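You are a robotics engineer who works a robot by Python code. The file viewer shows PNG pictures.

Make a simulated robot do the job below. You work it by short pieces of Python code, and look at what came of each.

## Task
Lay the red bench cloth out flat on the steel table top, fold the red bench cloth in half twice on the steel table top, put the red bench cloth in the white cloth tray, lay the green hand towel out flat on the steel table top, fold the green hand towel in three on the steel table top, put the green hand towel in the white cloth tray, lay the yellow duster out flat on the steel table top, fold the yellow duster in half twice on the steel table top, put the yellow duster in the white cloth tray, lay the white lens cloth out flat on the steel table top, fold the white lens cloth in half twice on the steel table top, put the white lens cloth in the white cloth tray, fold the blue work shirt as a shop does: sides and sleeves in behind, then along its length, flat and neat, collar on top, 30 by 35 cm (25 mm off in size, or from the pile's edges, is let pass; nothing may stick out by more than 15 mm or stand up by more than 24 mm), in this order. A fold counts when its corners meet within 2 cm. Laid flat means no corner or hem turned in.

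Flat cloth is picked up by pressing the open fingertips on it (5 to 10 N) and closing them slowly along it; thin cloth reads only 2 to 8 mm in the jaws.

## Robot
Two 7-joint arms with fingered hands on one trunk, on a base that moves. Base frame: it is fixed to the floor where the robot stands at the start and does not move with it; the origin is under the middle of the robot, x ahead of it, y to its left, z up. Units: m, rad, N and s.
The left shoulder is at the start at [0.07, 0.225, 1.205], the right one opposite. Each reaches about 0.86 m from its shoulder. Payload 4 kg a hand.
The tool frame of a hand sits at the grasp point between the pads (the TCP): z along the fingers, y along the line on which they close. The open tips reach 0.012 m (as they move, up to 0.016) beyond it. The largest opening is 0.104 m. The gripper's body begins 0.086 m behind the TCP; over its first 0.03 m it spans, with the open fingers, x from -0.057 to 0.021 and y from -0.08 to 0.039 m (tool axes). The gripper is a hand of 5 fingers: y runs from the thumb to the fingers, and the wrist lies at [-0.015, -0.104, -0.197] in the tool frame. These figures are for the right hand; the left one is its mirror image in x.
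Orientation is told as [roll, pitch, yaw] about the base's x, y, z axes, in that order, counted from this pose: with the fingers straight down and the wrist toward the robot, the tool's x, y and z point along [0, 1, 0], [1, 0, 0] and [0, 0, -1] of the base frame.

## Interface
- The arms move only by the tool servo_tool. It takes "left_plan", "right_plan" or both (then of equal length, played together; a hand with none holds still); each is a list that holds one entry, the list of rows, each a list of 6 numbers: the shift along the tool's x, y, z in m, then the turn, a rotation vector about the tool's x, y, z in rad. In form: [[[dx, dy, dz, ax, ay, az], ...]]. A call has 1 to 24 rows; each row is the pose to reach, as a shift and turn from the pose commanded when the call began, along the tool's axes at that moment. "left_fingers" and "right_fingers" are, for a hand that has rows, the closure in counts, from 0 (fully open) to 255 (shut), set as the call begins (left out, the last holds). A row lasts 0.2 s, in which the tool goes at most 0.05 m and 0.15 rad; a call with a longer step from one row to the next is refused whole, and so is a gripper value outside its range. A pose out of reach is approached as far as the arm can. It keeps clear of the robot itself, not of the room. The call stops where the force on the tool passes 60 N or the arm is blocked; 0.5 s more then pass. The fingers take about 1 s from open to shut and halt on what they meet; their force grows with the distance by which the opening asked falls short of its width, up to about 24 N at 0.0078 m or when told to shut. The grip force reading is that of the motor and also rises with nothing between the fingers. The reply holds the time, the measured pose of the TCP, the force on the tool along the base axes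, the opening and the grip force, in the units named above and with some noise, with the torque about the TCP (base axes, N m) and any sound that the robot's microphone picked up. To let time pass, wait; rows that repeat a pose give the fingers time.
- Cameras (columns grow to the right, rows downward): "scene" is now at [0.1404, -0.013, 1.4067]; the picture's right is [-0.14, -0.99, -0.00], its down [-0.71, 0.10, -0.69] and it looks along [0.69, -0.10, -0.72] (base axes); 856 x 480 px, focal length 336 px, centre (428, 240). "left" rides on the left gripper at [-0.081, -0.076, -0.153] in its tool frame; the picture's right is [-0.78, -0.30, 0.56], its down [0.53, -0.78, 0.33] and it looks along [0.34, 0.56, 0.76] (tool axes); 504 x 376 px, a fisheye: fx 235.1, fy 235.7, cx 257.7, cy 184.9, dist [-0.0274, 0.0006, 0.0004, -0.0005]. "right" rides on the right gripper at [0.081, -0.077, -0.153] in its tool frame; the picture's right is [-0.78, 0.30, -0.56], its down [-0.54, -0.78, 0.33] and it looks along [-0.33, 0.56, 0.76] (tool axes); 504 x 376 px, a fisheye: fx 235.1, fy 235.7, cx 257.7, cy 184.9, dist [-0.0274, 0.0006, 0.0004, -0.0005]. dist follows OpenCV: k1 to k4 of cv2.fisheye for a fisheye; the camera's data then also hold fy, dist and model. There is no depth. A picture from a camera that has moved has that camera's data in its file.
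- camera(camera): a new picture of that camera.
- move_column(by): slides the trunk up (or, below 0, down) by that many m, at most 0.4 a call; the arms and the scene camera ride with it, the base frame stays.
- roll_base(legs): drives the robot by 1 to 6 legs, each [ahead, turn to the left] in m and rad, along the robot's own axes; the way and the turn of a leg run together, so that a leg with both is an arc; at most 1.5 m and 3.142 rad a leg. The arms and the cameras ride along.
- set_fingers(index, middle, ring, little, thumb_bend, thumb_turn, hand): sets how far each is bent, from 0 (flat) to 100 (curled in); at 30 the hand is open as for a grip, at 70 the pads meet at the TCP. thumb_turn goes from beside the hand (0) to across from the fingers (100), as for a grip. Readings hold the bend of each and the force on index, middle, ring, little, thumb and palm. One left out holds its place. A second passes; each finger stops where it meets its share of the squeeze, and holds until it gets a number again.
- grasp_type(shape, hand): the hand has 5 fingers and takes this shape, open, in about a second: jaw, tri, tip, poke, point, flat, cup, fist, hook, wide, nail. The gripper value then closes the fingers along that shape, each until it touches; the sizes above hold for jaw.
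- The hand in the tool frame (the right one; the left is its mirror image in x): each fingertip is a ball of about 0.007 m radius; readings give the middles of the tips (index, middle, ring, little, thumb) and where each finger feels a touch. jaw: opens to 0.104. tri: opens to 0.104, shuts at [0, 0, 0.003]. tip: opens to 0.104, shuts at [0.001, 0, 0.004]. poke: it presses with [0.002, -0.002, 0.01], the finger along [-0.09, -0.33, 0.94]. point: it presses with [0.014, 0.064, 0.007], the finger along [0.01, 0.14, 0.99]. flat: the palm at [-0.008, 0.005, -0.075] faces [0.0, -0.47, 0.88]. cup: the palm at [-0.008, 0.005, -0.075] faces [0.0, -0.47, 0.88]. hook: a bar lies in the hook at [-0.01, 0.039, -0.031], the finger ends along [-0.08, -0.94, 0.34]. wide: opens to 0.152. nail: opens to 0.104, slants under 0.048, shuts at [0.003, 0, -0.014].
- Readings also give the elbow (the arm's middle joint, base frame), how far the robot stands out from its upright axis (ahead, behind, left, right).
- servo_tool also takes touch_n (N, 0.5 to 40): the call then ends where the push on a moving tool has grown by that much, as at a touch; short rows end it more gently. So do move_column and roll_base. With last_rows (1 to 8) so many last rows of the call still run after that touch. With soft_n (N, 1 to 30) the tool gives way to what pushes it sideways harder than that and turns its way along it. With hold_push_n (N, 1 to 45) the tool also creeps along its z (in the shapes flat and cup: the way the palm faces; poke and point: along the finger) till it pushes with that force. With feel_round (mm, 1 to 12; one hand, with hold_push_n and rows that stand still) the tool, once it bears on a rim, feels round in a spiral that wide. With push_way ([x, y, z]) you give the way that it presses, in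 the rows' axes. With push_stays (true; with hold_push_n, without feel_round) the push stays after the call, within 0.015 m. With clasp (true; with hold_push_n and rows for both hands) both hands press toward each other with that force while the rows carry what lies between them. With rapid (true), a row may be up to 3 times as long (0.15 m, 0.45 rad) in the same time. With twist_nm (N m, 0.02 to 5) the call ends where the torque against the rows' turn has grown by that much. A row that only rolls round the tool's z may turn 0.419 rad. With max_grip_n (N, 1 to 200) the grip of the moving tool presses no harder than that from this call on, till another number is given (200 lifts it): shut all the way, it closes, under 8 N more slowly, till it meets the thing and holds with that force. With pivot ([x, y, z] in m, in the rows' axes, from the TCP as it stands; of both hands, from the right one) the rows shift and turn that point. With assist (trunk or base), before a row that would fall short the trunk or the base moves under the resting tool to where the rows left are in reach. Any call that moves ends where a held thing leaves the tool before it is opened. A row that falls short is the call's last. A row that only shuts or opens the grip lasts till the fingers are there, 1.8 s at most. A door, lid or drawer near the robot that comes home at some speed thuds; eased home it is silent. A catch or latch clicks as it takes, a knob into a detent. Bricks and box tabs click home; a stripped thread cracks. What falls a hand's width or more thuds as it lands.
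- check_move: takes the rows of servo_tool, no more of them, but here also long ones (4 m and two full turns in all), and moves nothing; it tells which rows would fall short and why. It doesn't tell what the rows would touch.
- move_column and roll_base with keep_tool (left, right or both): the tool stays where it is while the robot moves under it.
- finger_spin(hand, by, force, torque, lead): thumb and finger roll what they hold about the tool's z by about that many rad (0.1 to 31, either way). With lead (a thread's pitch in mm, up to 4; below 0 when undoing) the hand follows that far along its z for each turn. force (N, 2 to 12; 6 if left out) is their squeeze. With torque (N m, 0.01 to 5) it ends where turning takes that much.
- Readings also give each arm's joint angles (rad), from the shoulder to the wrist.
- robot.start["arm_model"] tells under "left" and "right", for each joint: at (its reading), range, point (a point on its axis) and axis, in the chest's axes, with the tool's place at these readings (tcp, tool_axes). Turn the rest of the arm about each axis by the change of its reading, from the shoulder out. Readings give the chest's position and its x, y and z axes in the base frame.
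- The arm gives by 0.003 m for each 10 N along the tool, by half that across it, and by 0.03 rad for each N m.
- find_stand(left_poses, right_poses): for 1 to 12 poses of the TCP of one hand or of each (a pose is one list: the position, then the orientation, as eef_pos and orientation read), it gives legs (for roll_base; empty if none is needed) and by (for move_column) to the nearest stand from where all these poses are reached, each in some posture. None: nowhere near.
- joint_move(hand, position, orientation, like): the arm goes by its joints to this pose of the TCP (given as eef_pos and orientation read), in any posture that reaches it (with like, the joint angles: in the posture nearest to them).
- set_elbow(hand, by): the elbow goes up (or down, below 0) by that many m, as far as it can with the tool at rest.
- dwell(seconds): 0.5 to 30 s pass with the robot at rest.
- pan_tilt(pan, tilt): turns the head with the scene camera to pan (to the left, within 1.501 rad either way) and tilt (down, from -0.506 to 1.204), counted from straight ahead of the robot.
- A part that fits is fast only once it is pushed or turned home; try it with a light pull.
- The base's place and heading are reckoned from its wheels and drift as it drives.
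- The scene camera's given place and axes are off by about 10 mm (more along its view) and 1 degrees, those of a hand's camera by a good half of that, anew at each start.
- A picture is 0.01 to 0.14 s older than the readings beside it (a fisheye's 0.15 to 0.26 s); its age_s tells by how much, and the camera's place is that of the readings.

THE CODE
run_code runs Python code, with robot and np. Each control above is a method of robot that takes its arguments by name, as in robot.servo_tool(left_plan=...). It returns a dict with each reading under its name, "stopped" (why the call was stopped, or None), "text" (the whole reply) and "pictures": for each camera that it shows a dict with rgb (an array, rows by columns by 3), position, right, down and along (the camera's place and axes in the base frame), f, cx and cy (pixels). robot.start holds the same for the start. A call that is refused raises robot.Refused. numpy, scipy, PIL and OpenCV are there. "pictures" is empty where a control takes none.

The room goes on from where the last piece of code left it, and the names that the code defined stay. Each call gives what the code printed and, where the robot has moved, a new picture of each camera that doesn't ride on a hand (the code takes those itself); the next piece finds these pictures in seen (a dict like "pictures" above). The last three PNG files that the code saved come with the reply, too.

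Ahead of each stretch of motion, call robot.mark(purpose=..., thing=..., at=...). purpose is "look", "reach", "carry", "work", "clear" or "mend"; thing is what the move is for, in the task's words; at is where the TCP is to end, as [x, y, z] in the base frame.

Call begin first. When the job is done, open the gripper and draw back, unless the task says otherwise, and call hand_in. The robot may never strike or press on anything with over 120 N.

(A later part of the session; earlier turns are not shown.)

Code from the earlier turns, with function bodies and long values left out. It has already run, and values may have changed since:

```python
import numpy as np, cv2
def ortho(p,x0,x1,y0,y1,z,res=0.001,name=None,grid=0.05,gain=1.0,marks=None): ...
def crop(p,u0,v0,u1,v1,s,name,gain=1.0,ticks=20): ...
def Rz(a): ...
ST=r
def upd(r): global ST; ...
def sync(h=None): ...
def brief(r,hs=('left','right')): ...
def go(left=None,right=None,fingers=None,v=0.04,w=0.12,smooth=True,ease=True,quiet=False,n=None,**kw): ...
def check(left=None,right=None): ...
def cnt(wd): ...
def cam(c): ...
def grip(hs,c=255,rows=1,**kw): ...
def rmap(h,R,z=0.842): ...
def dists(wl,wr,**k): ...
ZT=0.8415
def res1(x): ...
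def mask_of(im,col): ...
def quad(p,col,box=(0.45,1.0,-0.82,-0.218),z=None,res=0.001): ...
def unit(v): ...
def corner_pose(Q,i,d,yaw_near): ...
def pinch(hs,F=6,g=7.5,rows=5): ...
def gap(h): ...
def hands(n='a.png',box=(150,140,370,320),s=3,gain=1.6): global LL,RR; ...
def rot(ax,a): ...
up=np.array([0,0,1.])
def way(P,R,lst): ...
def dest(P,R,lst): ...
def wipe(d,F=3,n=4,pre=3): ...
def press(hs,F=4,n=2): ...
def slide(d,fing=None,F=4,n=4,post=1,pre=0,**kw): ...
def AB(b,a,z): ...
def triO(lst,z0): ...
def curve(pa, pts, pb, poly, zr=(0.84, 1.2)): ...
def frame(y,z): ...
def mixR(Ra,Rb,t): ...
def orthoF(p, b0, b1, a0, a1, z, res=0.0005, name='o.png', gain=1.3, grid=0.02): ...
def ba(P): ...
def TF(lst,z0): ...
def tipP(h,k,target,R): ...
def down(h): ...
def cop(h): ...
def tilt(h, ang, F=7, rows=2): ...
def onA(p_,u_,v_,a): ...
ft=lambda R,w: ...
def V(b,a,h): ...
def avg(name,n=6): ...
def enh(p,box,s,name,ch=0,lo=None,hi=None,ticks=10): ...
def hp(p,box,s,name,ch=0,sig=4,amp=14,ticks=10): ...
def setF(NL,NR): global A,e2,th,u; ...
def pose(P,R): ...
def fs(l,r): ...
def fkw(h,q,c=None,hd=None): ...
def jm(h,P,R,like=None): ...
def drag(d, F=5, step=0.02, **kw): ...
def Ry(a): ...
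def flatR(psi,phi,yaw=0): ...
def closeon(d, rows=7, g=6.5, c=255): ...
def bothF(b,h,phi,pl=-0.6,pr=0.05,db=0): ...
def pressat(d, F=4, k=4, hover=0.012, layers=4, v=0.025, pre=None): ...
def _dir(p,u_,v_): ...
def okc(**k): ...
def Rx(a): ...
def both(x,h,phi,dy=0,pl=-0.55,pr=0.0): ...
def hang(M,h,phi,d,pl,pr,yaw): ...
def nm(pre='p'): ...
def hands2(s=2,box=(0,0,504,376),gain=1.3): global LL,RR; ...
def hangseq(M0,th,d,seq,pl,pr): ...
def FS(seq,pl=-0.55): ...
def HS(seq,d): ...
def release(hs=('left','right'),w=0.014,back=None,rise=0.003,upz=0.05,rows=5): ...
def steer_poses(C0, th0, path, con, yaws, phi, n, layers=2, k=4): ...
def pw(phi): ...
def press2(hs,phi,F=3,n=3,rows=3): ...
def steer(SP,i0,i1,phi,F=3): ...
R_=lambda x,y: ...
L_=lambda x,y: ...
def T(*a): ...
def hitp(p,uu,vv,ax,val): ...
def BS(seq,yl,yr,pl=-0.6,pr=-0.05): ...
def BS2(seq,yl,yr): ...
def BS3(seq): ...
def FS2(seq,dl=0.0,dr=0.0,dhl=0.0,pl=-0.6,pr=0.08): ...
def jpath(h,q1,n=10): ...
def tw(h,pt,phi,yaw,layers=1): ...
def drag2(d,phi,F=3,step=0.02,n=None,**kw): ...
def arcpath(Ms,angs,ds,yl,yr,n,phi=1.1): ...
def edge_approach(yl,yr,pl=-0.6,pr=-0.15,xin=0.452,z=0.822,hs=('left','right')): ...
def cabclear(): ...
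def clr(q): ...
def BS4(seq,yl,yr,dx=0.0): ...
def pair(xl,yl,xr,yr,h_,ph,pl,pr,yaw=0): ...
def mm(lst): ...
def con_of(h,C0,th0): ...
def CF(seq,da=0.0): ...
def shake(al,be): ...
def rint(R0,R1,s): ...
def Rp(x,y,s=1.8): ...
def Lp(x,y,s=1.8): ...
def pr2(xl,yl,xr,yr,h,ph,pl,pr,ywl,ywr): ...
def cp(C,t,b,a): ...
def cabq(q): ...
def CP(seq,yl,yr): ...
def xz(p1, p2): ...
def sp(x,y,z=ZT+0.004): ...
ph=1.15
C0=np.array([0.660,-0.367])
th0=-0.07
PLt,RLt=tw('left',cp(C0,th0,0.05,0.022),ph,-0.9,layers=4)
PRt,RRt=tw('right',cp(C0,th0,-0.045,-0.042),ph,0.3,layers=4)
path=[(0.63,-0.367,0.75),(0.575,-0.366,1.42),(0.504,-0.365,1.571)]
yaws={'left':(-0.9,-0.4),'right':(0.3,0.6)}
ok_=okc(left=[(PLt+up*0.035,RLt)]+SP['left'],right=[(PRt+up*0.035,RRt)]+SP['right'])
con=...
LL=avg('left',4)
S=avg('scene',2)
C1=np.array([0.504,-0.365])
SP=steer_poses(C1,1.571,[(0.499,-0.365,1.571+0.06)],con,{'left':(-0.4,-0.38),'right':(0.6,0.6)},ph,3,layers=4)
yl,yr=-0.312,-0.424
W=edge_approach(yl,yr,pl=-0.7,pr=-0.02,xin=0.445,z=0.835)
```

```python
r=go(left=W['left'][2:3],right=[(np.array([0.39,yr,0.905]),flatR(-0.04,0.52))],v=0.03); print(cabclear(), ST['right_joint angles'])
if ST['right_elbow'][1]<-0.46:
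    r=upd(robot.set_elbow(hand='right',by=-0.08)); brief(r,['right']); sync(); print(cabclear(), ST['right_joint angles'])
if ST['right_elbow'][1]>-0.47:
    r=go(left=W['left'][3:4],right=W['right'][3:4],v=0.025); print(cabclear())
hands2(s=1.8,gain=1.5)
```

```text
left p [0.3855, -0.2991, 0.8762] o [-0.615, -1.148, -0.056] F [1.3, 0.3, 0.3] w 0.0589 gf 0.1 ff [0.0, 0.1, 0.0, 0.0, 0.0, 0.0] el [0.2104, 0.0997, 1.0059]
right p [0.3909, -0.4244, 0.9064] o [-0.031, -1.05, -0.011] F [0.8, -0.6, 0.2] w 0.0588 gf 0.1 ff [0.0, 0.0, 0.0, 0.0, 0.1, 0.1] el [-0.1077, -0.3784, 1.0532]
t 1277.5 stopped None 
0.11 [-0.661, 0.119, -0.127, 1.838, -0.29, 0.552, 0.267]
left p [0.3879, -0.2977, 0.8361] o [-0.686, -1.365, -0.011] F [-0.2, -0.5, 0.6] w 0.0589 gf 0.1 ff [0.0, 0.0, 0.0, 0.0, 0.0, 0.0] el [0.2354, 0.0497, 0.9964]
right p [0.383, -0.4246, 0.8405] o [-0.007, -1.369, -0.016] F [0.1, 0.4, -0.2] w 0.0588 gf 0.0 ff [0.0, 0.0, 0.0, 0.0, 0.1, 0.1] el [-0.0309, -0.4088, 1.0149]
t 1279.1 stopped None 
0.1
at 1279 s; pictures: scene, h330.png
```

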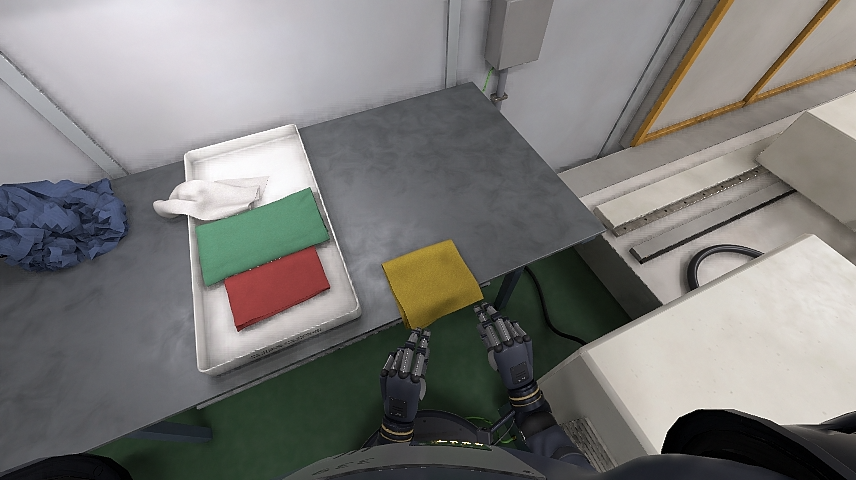

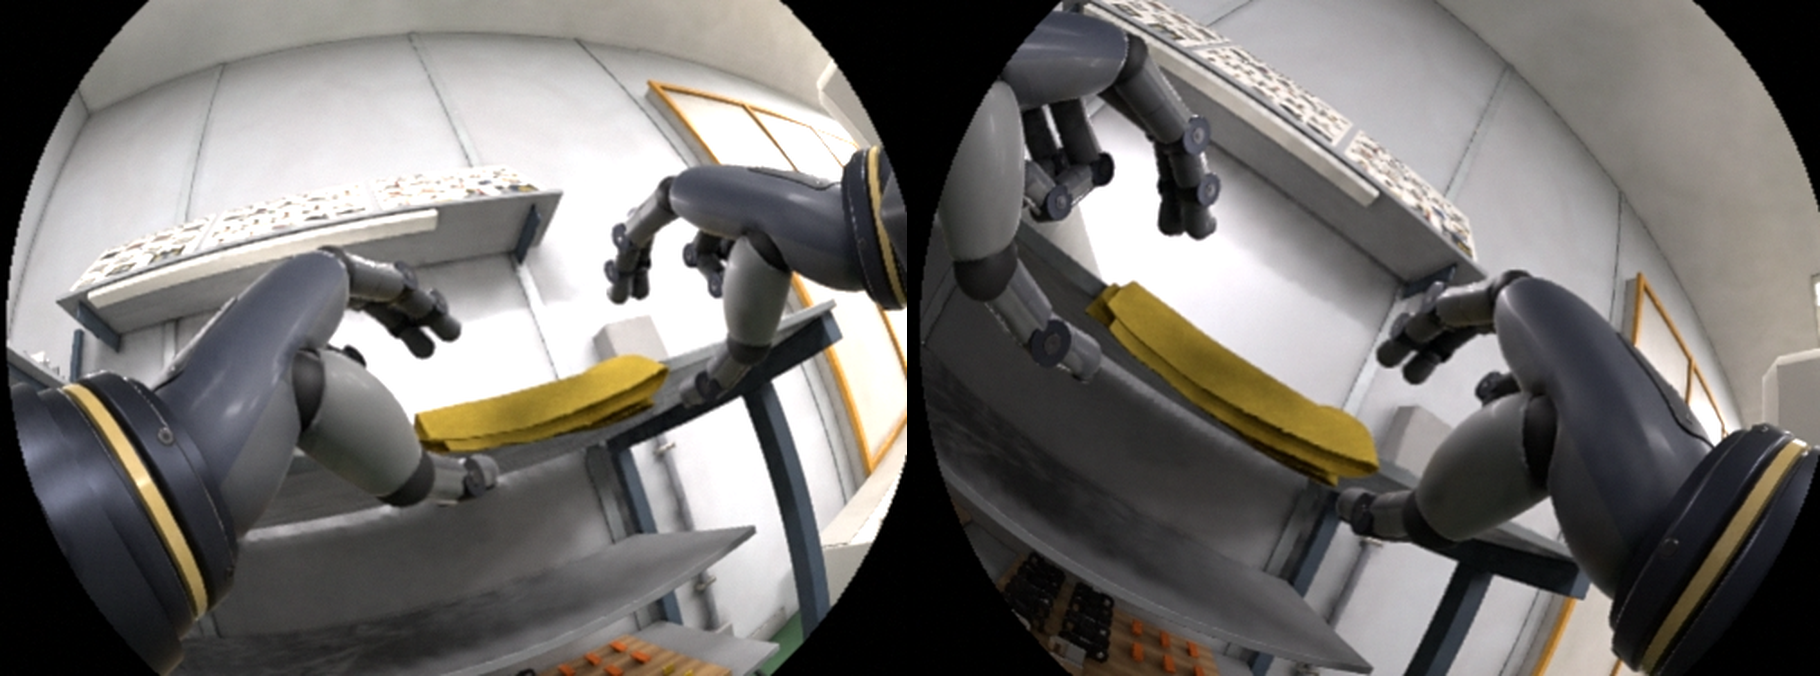

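```python
LL=avg('left',3); RR=avg('right',3)
crop(RR,85,145,145,205,12,nm('c'),gain=2.2); crop(RR,205,215,275,280,12,nm('c'),gain=2.2); crop(LL,320,185,385,240,12,nm('c'),gain=2.0)
T(Lp(669,368),Rp(1379,467)); T(Lp(655,402),Rp(1335,484)); T(Lp(447,450),Rp(1110,330)); T(Lp(428,448),Rp(1088,312))
```

```text
[ 0.4298 -0.4579  0.8283] [0.0013, 0.0013]
[ 0.4391 -0.4415  0.8095] [0.0007, 0.0007]
[ 0.4339 -0.2945  0.8188] [0.0001, 0.0001]
[ 0.4183 -0.2831  0.8191] [0.0011, 0.0011]
at 1279 s; pictures: c331.png, c332.png, c333.png
```

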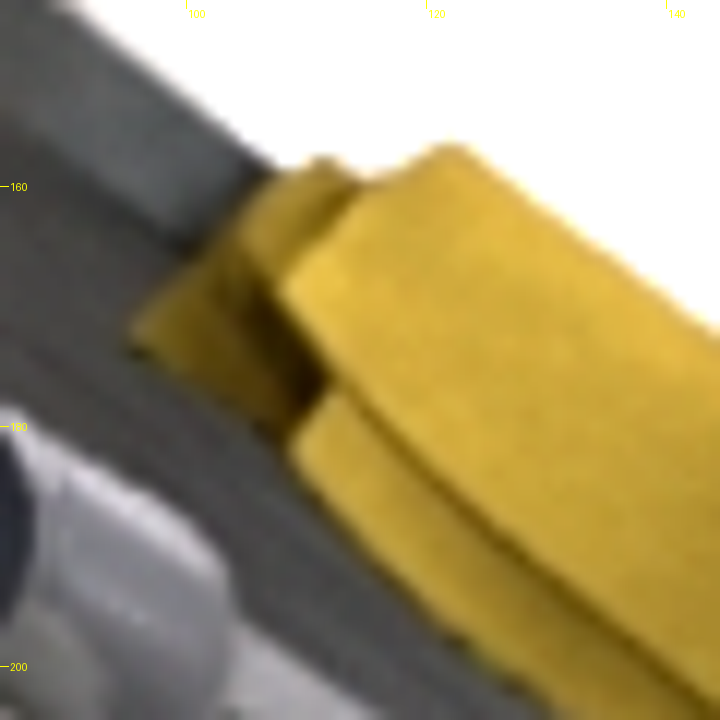

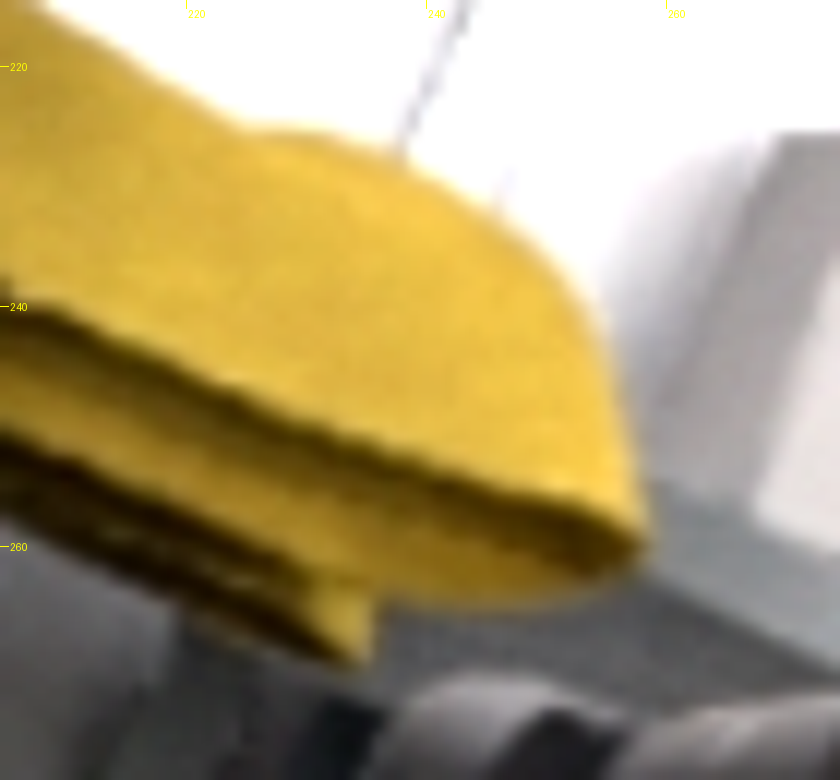

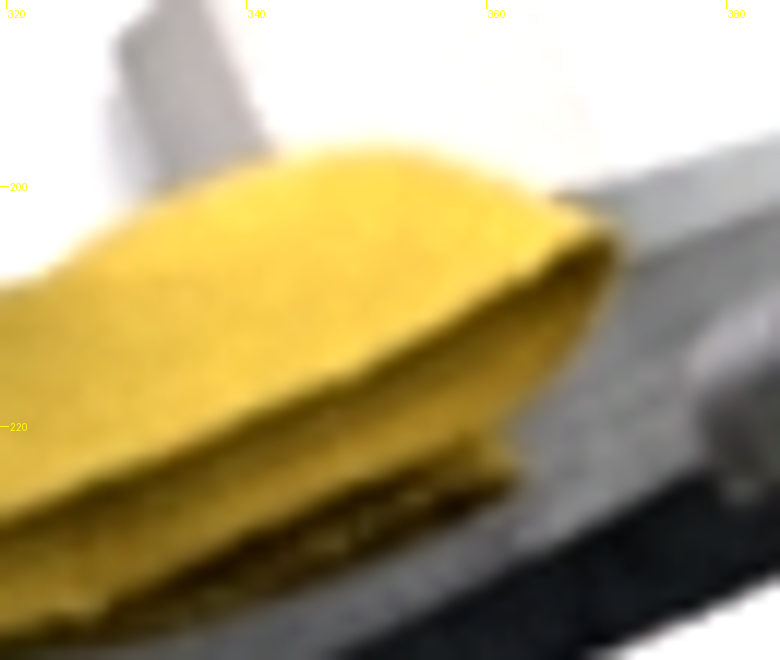

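```python
yl,yr=-0.314,-0.421
Rl=flatR(-0.7,0.2); Rr=flatR(-0.02,0.2)
r=go(left=[(np.array([0.42,yl+0.008,0.831]),Rl),(np.array([0.452,yl,0.829]),Rl)],right=[(np.array([0.42,yr,0.834]),Rr),(np.array([0.454,yr,0.831]),Rr)],v=0.025,quiet=True); print(cabclear())
r=go(left=[(np.array([0.447,yl,0.835]),Rl),(np.array([0.441,yl,0.843]),Rl)],right=[(np.array([0.448,yr,0.837]),Rr),(np.array([0.440,yr,0.845]),Rr)],fingers={'left':cnt(0.028),'right':cnt(0.028)},n=4)
hands2(s=1.8,gain=1.6)
```

```text
0.105
left p [0.4395, -0.3138, 0.8417] o [-0.689, -1.371, -0.007] F [-0.1, 0.0, 0.0] w 0.0302 gf 2.1 ff [0.0, 0.0, 0.0, 0.0, 0.1, 0.1] el [0.2647, 0.0358, 0.993]
right p [0.4419, -0.4215, 0.8444] o [-0.005, -1.366, -0.016] F [0.1, 0.0, 0.0] w 0.0295 gf 0.0 ff [0.1, 0.0, 0.0, 0.1, 0.0, 0.0] el [0.0049, -0.4033, 1.0004]
t 1282.0 stopped None
at 1283 s; pictures: scene, h334.png
```

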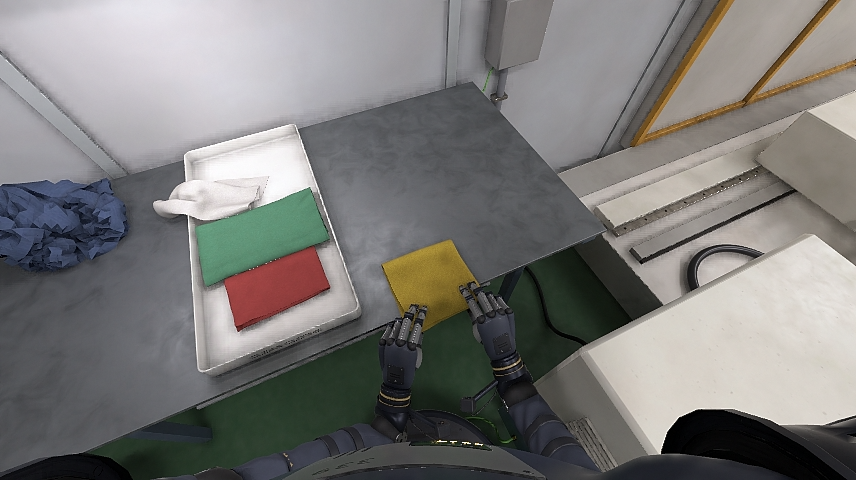

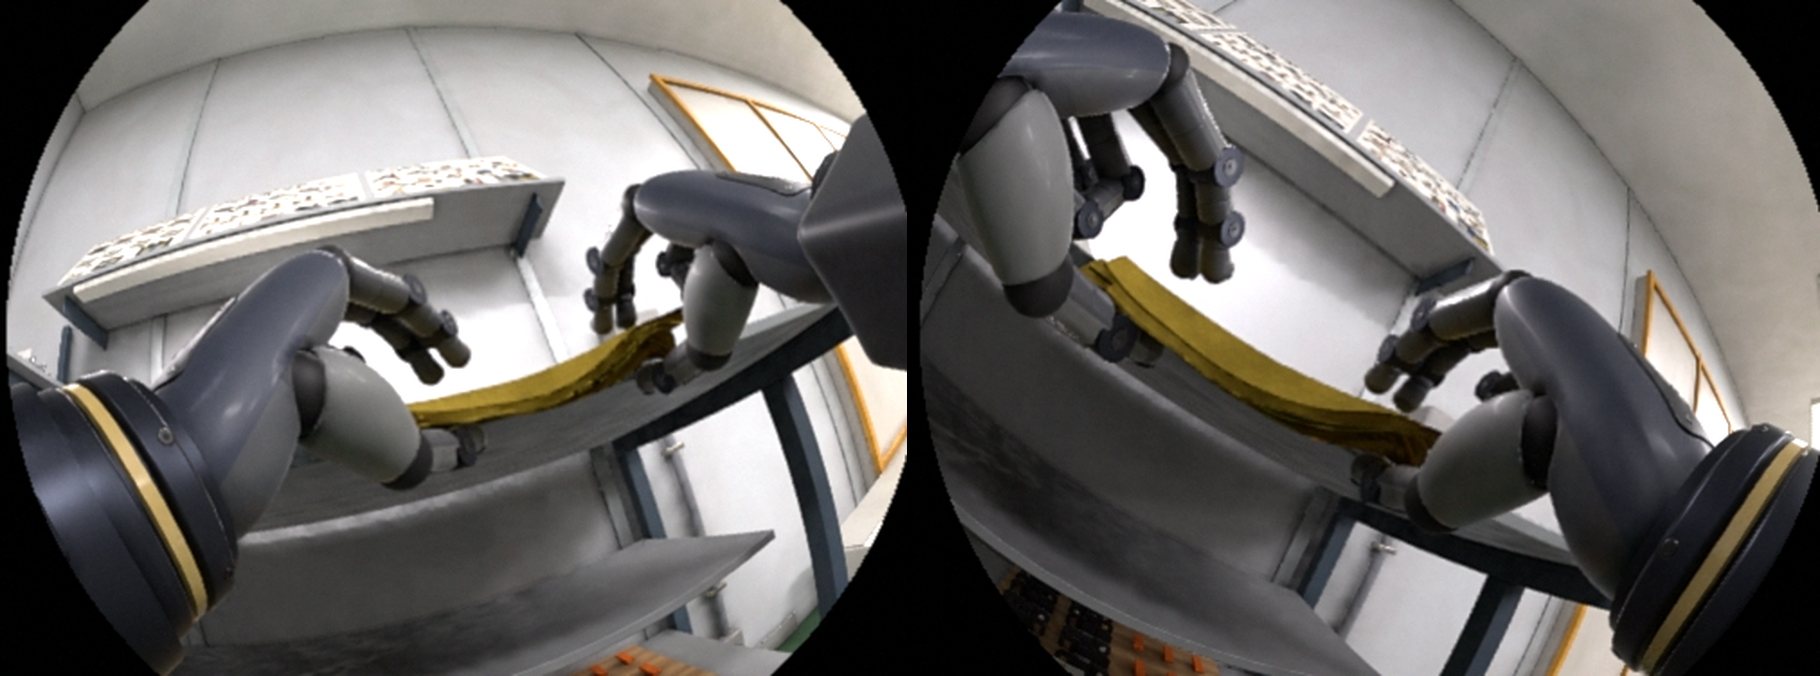

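```python
LL=avg('left',4); RR=avg('right',4); crop(LL,300,160,400,235,10,nm('c'),gain=2.6); crop(RR,190,200,310,290,9,nm('c'),gain=3.0)
```

```text
at 1283 s; pictures: c335.png, c336.png
```

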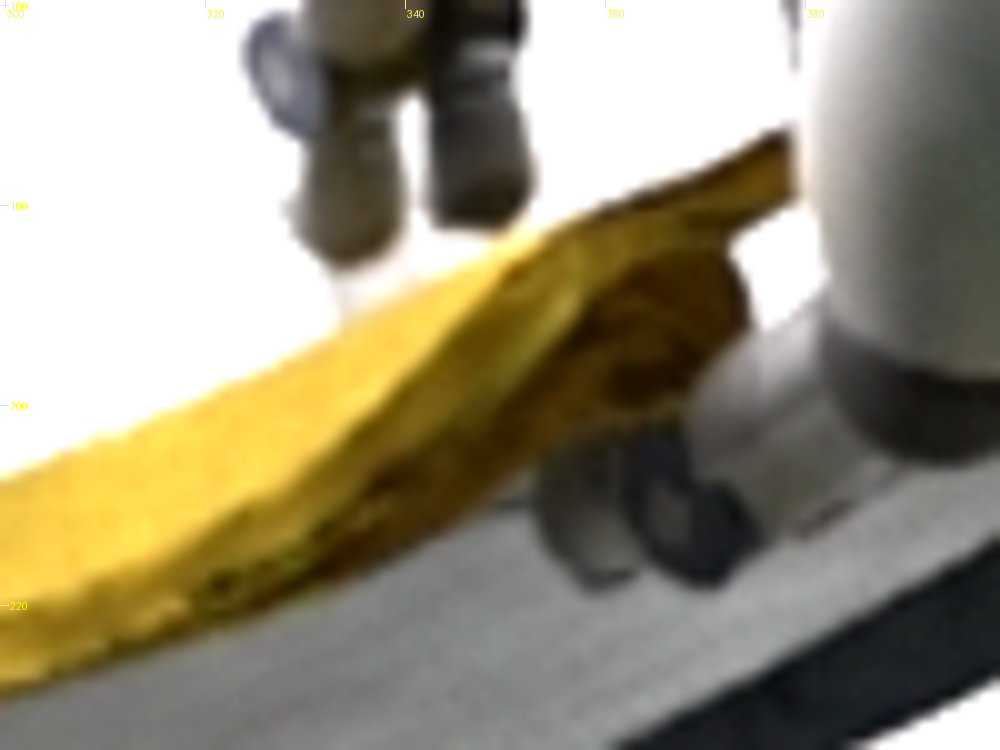

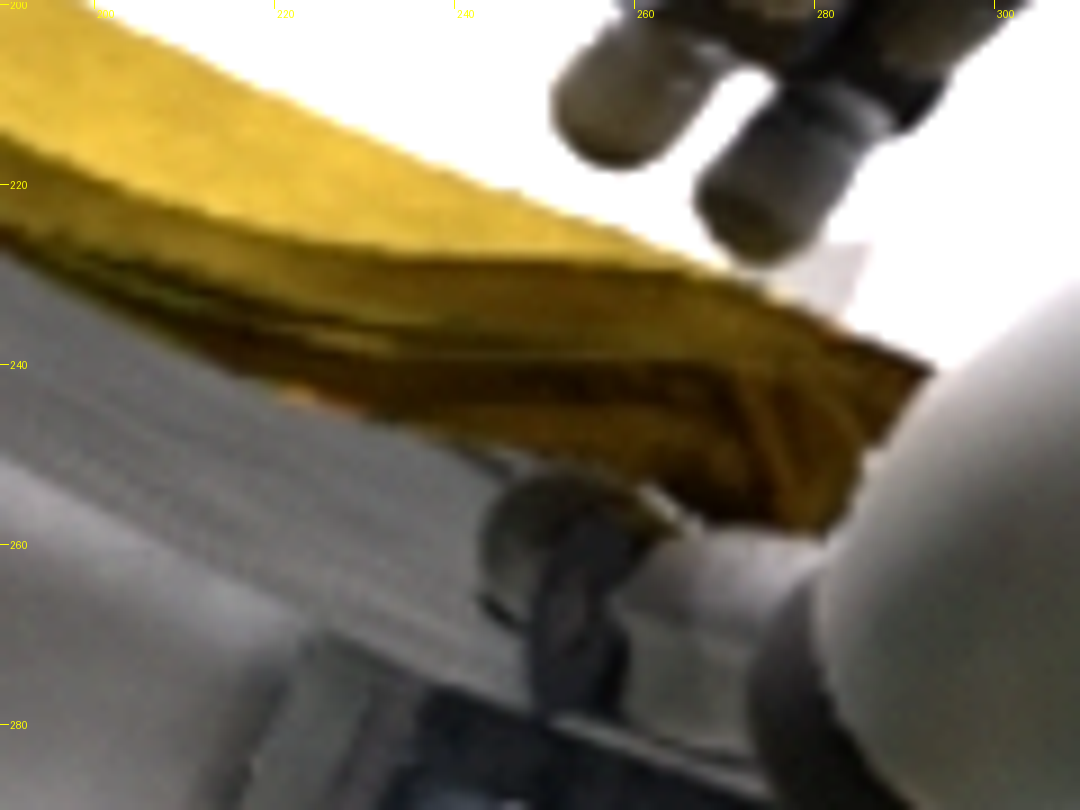

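```python
r=go(right=[(np.array([0.440,-0.429,0.847]),Rr)],n=2,quiet=True)
LL=cam('left'); crop(LL,300,160,400,235,8,nm('c'),gain=2.6)
yr=-0.428
r=closeon({'left':[[0.440,yl,0.852]],'right':[[0.439,yr,0.853]]},rows=8,g=7.0); print(cabclear())
hands2(s=1.8,gain=1.8)
```

```text
left p [0.4399, -0.3145, 0.8502] o [-0.695, -1.373, 0.0] F [-0.5, -0.3, 1.6] w 0.0002 gf 7.6 ff [0.0, 0.1, 0.0, 0.0, 0.0, 0.1] el [0.2645, 0.045, 0.9968]
right p [0.4397, -0.4273, 0.8527] o [-0.004, -1.368, -0.017] F [0.2, -0.6, -0.3] w 0.0 gf 7.2 ff [0.1, 0.0, 0.0, 0.0, 0.0, 0.0] el [0.0015, -0.4072, 1.0036]
t 1285.5 stopped None 
left gap [0.0177, 0.0177]
right gap [0.0184, 0.0201]
0.096
at 1286 s; pictures: scene, c337.png, h338.png
```

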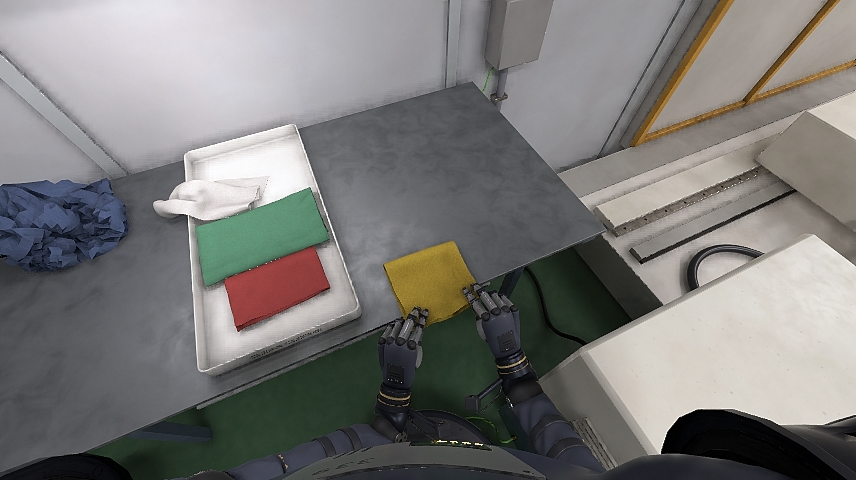

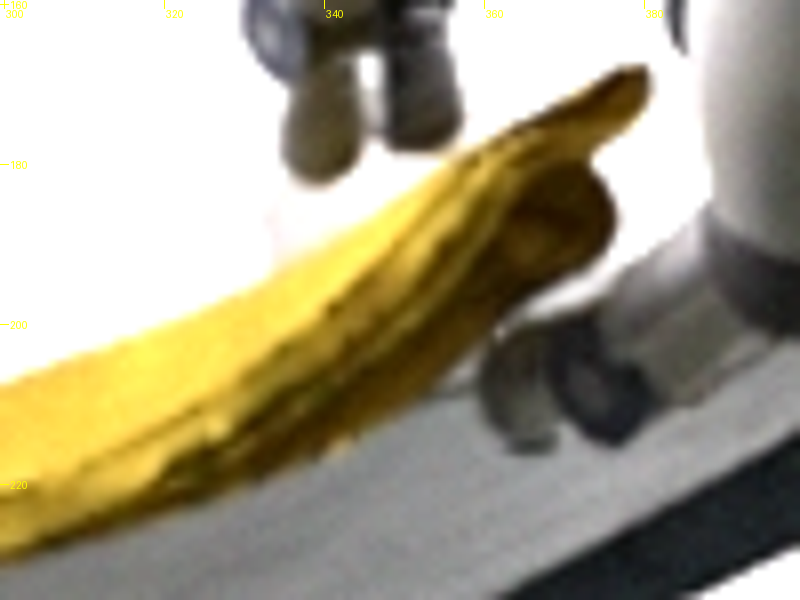

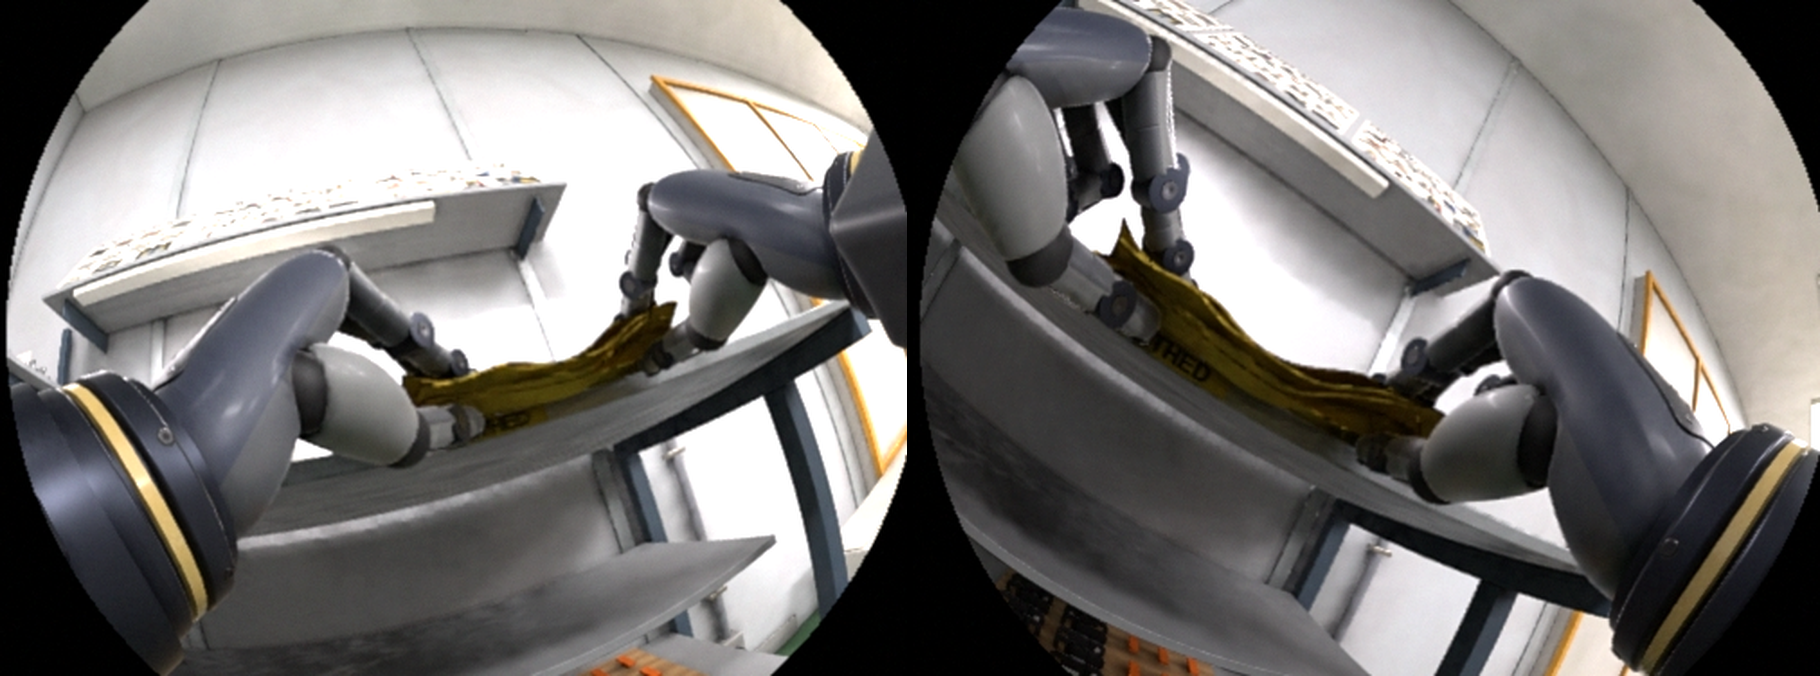

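```python
d=0.113
seq=[((0.46,-0.371),0.06,0.35,-0.68,-0.02,0),((0.52,-0.36),0.15,0.65,-0.62,0.1,0),((0.59,-0.28),0.215,0.8,-0.55,0.25,0),((0.665,-0.13),0.215,0.85,-0.45,0.35,0),((0.69,-0.066),0.175,0.85,-0.42,0.38,0)]
seq2=[((0.672,-0.066),0.148,0.85,-0.42,0.38,0),((0.615,-0.066),0.11,0.9,-0.42,0.38,0),((0.575,-0.066),0.072,1.0,-0.42,0.38,0),((0.558,-0.066),0.045,1.1,-0.42,0.38,0)]
WL,WR=HS(seq+seq2,d); o=check(left=WL,right=WR)
```

```text
every row is in reach
left fingertips at the last pose, as now bent (base frame): [[0.559, -0.019, 0.888], [0.564, -0.005, 0.881], [0.529, 0.04, 0.926], [0.528, 0.052, 0.925], [0.546, -0.011, 0.878]]
right fingertips at the last pose, as now bent (base frame): [[0.562, -0.112, 0.888], [0.566, -0.129, 0.883], [0.53, -0.169, 0.925], [0.529, -0.181, 0.927], [0.549, -0.122, 0.879]]
at 1286 s; pictures: scene
```

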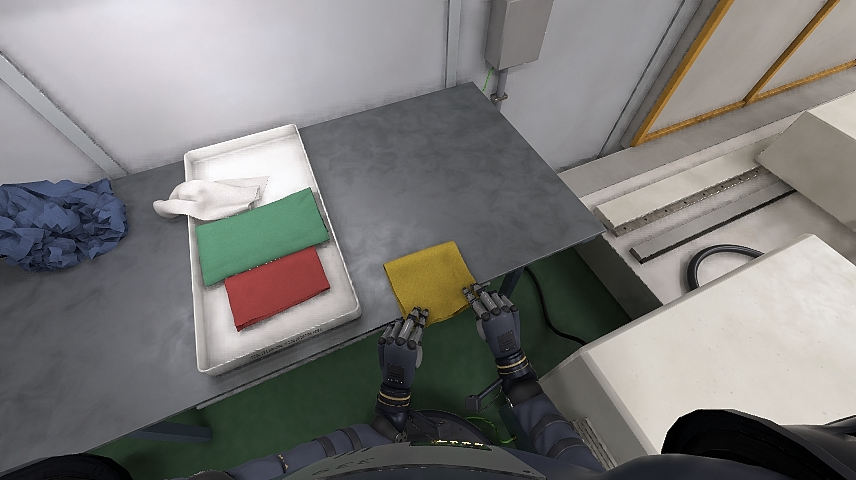

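```python
robot.mark(purpose='carry',thing='yellow duster',at=[0.558,-0.066,0.887])
WL,WR=HS(seq,d); r=go(left=WL,right=WR,v=0.035)
hands2(s=1.8)
```

```text
left p [0.4388, -0.3124, 0.8501] o [-0.709, -1.37, 0.012] F [0.6, -0.6, 0.9] w 0.0002 gf 6.9 ff [0.0, 0.0, 0.0, 0.0, 0.0, 0.1] el [0.2675, 0.0404, 0.995]
right p [0.4392, -0.4178, 0.8525] o [0.062, -1.365, -0.08] F [0.9, -0.3, -0.4] w 0.0 gf 6.9 ff [0.0, 0.0, 0.0, 0.0, 0.1, 0.0] el [0.022, -0.509, 1.0145]
t 1287.5 stopped stopped in row 1 (right hand): the arm was blocked; the commanded pose is now the measured one
at 1288 s; hardest press of base, trunk or arm so far: 46 N; pictures: scene, h339.png
```

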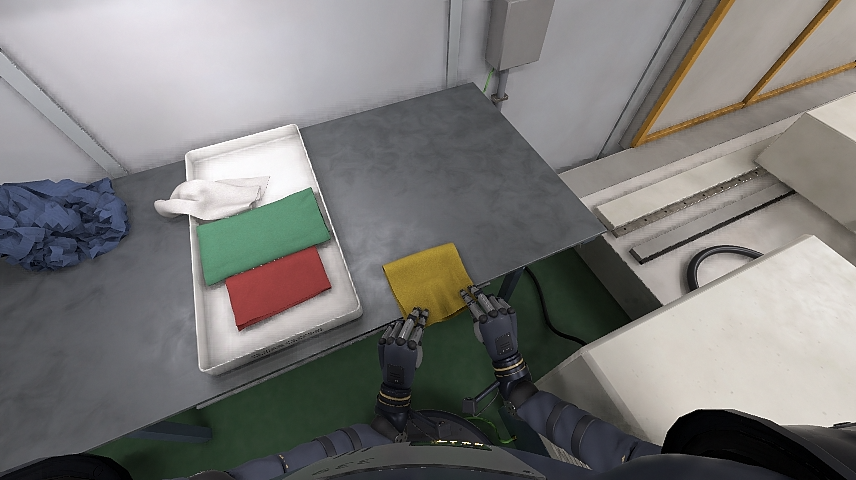

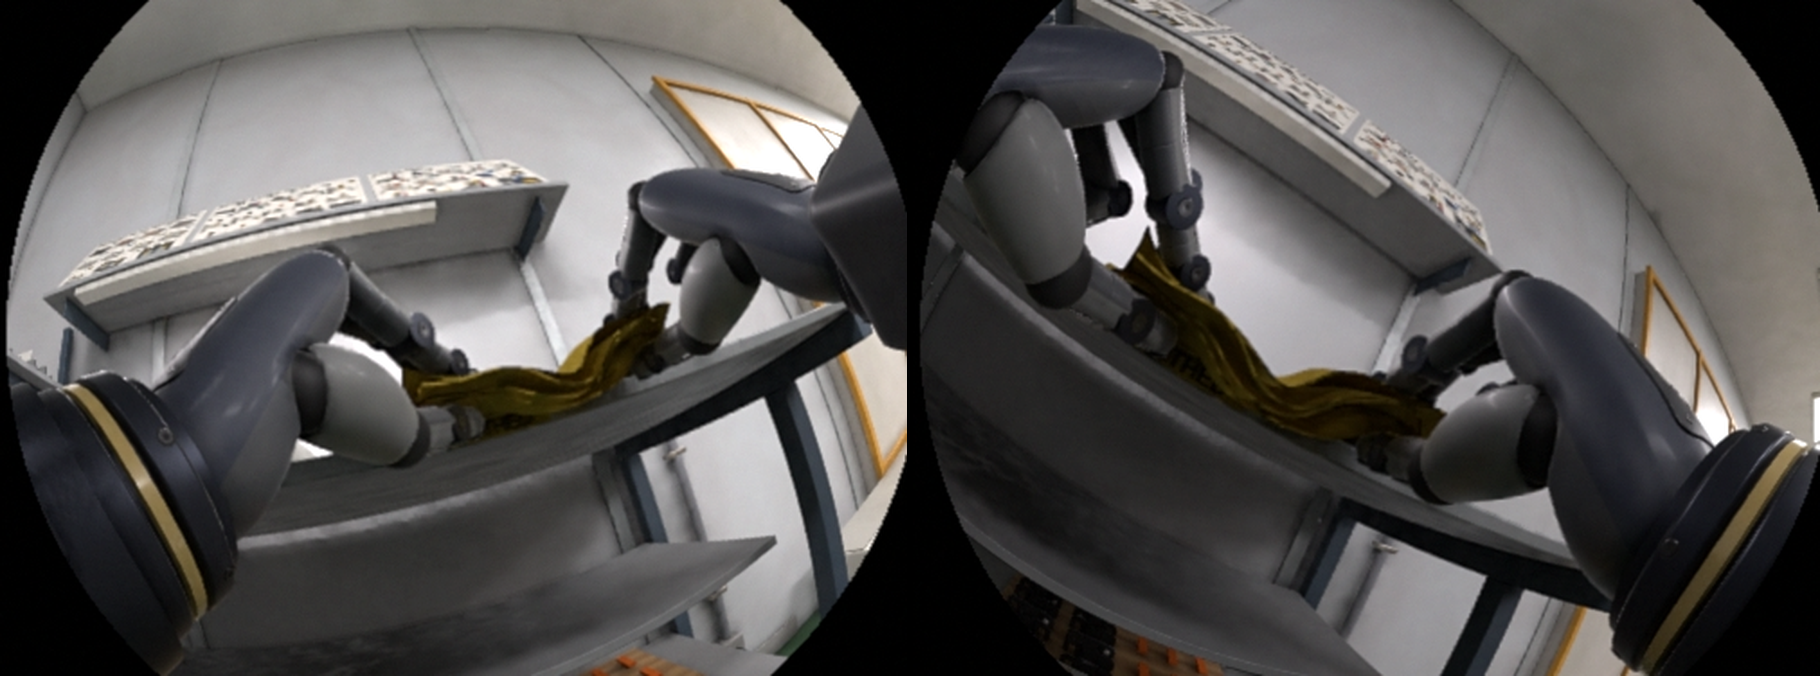

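```python
robot.mark(purpose='mend',thing='yellow duster',at=[0.52,-0.36,0.99])
sync(); print(cabclear(),ST['right_joint angles'])
r=upd(robot.set_elbow(hand='right',by=-0.05)); brief(r,['right']); sync(); print(cabclear(), ST['right_joint angles'])
if cabclear()>0.075:
    WL,WR=HS(seq[:1],d); r=go(left=WL,right=WR,v=0.025); print(cabclear())
```

```text
0.066 [-0.112, 0.398, -0.855, 1.189, 0.628, 1.246, -0.302]
right p [0.4376, -0.4228, 0.8516] o [0.046, -1.364, -0.065] F [0.0, -0.4, 0.5] w 0.0 gf 6.8 ff [0.0, 0.0, 0.0, 0.1, 0.0, 0.0] el [0.0049, -0.4797, 1.0102]
t 1288.5 stopped None 
0.078 [-0.197, 0.318, -0.641, 1.19, 0.41, 1.183, -0.187]
left p [0.4589, -0.3149, 0.9025] o [-0.673, -1.22, -0.004] F [-0.2, 0.2, -0.6] w 0.0002 gf 7.2 ff [0.1, 0.0, 0.0, 0.1, 0.0, 0.0] el [0.2686, 0.0917, 1.0037]
right p [0.4592, -0.4274, 0.9021] o [-0.021, -1.223, -0.001] F [0.1, -0.2, 0.5] w 0.0 gf 7.3 ff [0.1, 0.0, 0.0, 0.0, 0.0, 0.0] el [-0.0276, -0.4895, 1.0249]
t 1290.0 stopped None 
0.086
at 1290 s; hardest press of base, trunk or arm so far: 46 N; pictures: scene
```

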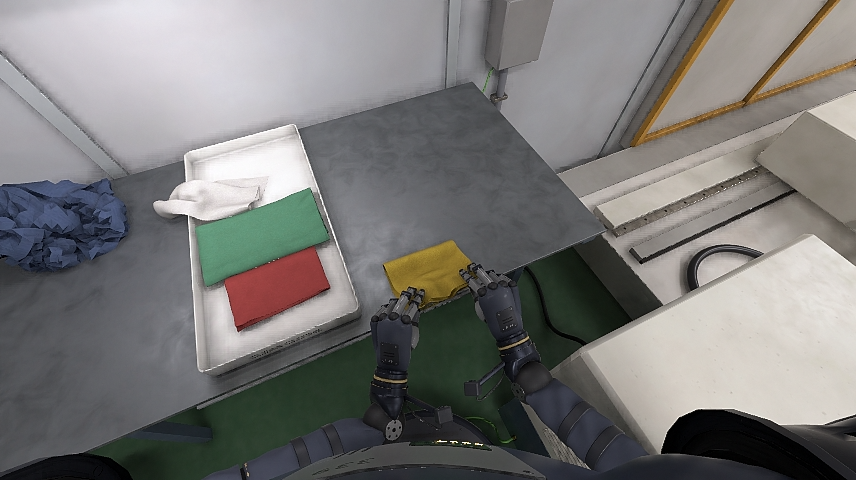

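```python
robot.mark(purpose='carry',thing='yellow duster',at=[0.558,-0.066,0.887])
WL,WR=HS(seq[1:2],d); r=go(left=WL,right=WR,v=0.03); print(cabclear())
if cabclear()>0.11 and not r['stopped']:
    WL,WR=HS(seq[2:],d); r=go(left=WL,right=WR,v=0.035)
hands2(s=1.8)
```

```text
left p [0.522, -0.3044, 0.9916] o [-0.62, -0.924, -0.001] F [-1.0, -0.2, 0.3] w 0.0002 gf 7.2 ff [0.0, 0.1, 0.1, 0.1, 0.0, 0.0] el [0.2518, 0.1221, 1.013]
right p [0.5188, -0.418, 0.9908] o [0.104, -0.919, -0.003] F [-0.1, -0.1, -0.4] w 0.0 gf 6.9 ff [0.0, 0.1, 0.1, 0.0, 0.0, 0.1] el [-0.0102, -0.4562, 1.0097]
t 1292.0 stopped None 
0.145
left p [0.6902, -0.0098, 1.0182] o [-0.419, -0.723, 0.002] F [-0.2, -1.3, -0.2] w 0.0002 gf 7.0 ff [0.0, 0.0, 0.0, 0.0, 0.1, 0.1] el [0.28, 0.2953, 1.1541]
right p [0.6907, -0.1233, 1.0137] o [0.374, -0.723, 0.001] F [-0.9, 0.4, -1.4] w 0.0 gf 7.0 ff [0.1, 0.0, 0.1, 0.0, 0.1, 0.1] el [0.2862, -0.4386, 1.0654]
t 1297.5 stopped None
at 1298 s; hardest press of base, trunk or arm so far: 46 N; pictures: scene, h340.png
```

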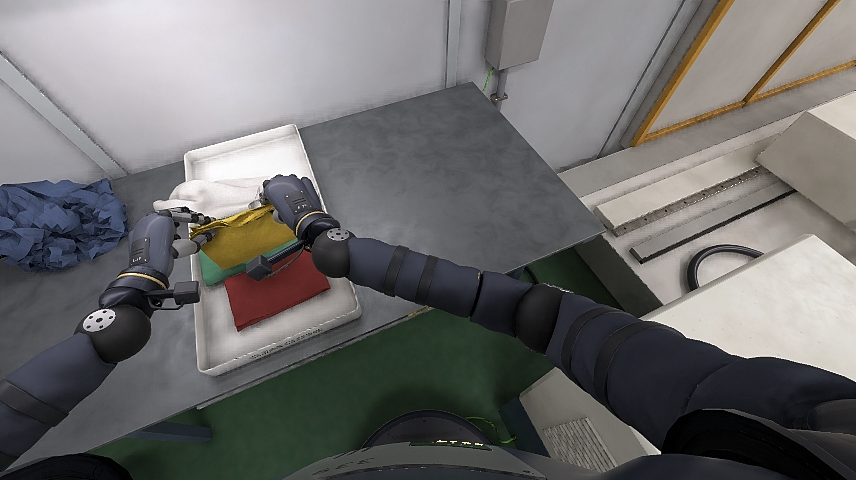

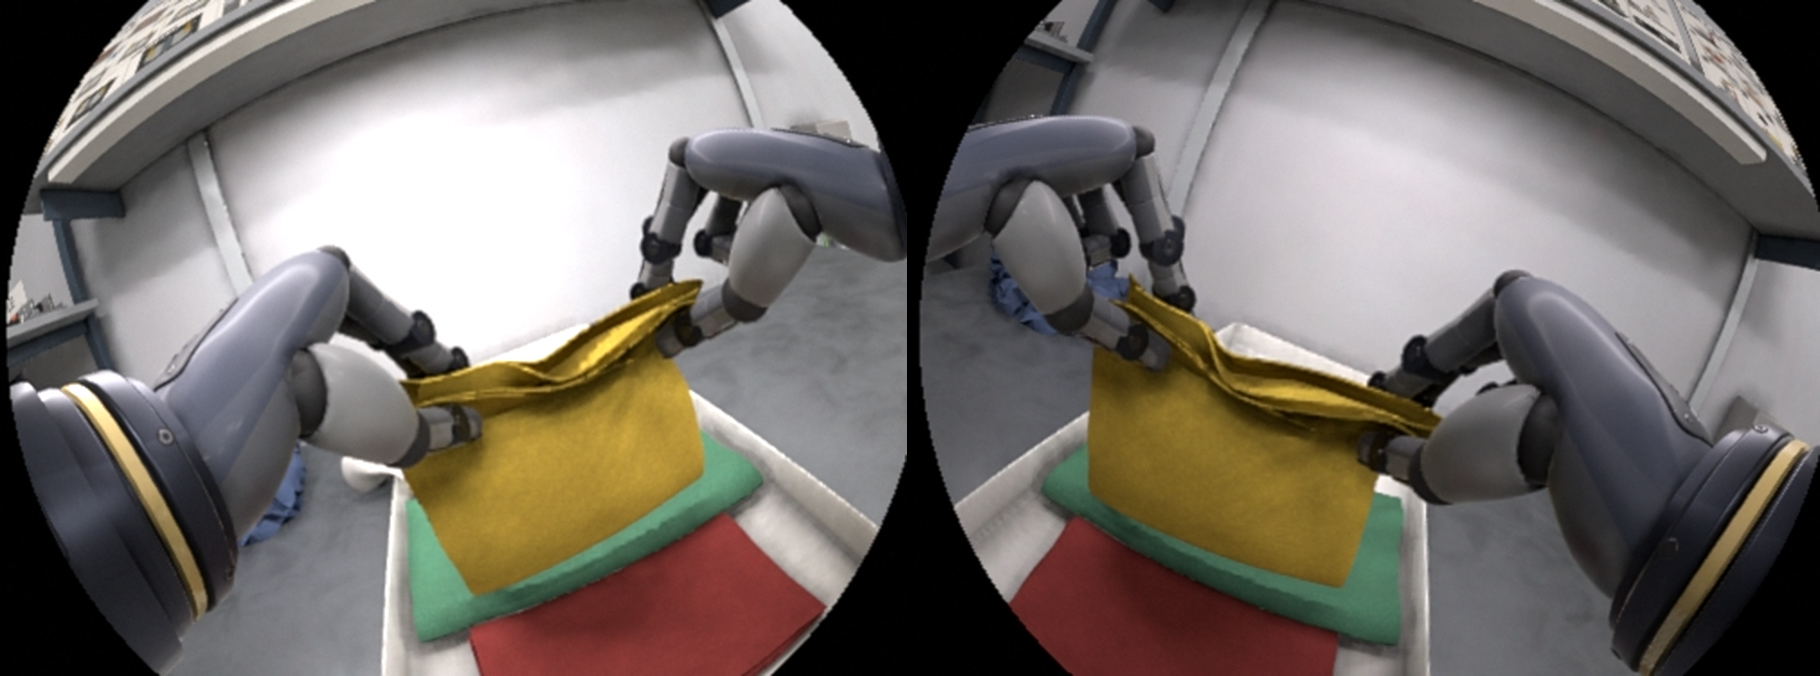

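```python
T(Lp(478,597),Rp(1090,492)); T(Lp(703,478),Rp(1343,587))
print('green near edge',T(Lp(420,640),Rp(1042,487)), 'red far corners',T(Lp(470,628),Rp(1072,518)),T(Lp(726,515),Rp(1338,632)))
```

```text
[0.6805 0.0228 0.889 ] [0.0024, 0.0024]
[ 0.7091 -0.1478  0.878 ] [0.0027, 0.0027]
[0.6876 0.0792 0.8485] [0.0025, 0.0025]
[0.6784 0.0387 0.8565] [0.0001, 0.0001]
[ 0.6917 -0.157   0.8466] [0.0034, 0.0034]
green near edge [0.6876 0.0792 0.8485] red far corners [0.6784 0.0387 0.8565] [ 0.6917 -0.157   0.8466]
at 1298 s; hardest press of base, trunk or arm so far: 46 N; pictures: none, as the robot has not moved
```

```python
seq2=[((0.682,-0.063),0.157,0.85,-0.42,0.38,0),((0.648,-0.063),0.14,0.88,-0.42,0.38,0),((0.607,-0.063),0.108,0.93,-0.42,0.38,0),((0.578,-0.063),0.072,1.0,-0.42,0.38,0),((0.565,-0.063),0.044,1.05,-0.42,0.38,0)]
WL,WR=HS(seq2,d); r=go(left=WL,right=WR,v=0.02)
hands2(s=1.8)
```

```text
left p [0.5673, -0.0074, 0.8866] o [-0.417, -0.521, -0.002] F [0.3, -0.3, 0.7] w 0.0002 gf 6.6 ff [0.0, 0.0, 0.1, 0.0, 0.1, 0.0] el [0.1757, 0.267, 1.1223]
right p [0.5651, -0.1196, 0.8831] o [0.378, -0.517, -0.003] F [-0.1, -0.1, 0.0] w 0.0 gf 6.9 ff [0.1, 0.0, 0.0, 0.0, 0.0, 0.1] el [0.2221, -0.4662, 1.0281]
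t 1300.7 stopped None
at 1301 s; hardest press of base, trunk or arm so far: 46 N; pictures: scene, h341.png
```

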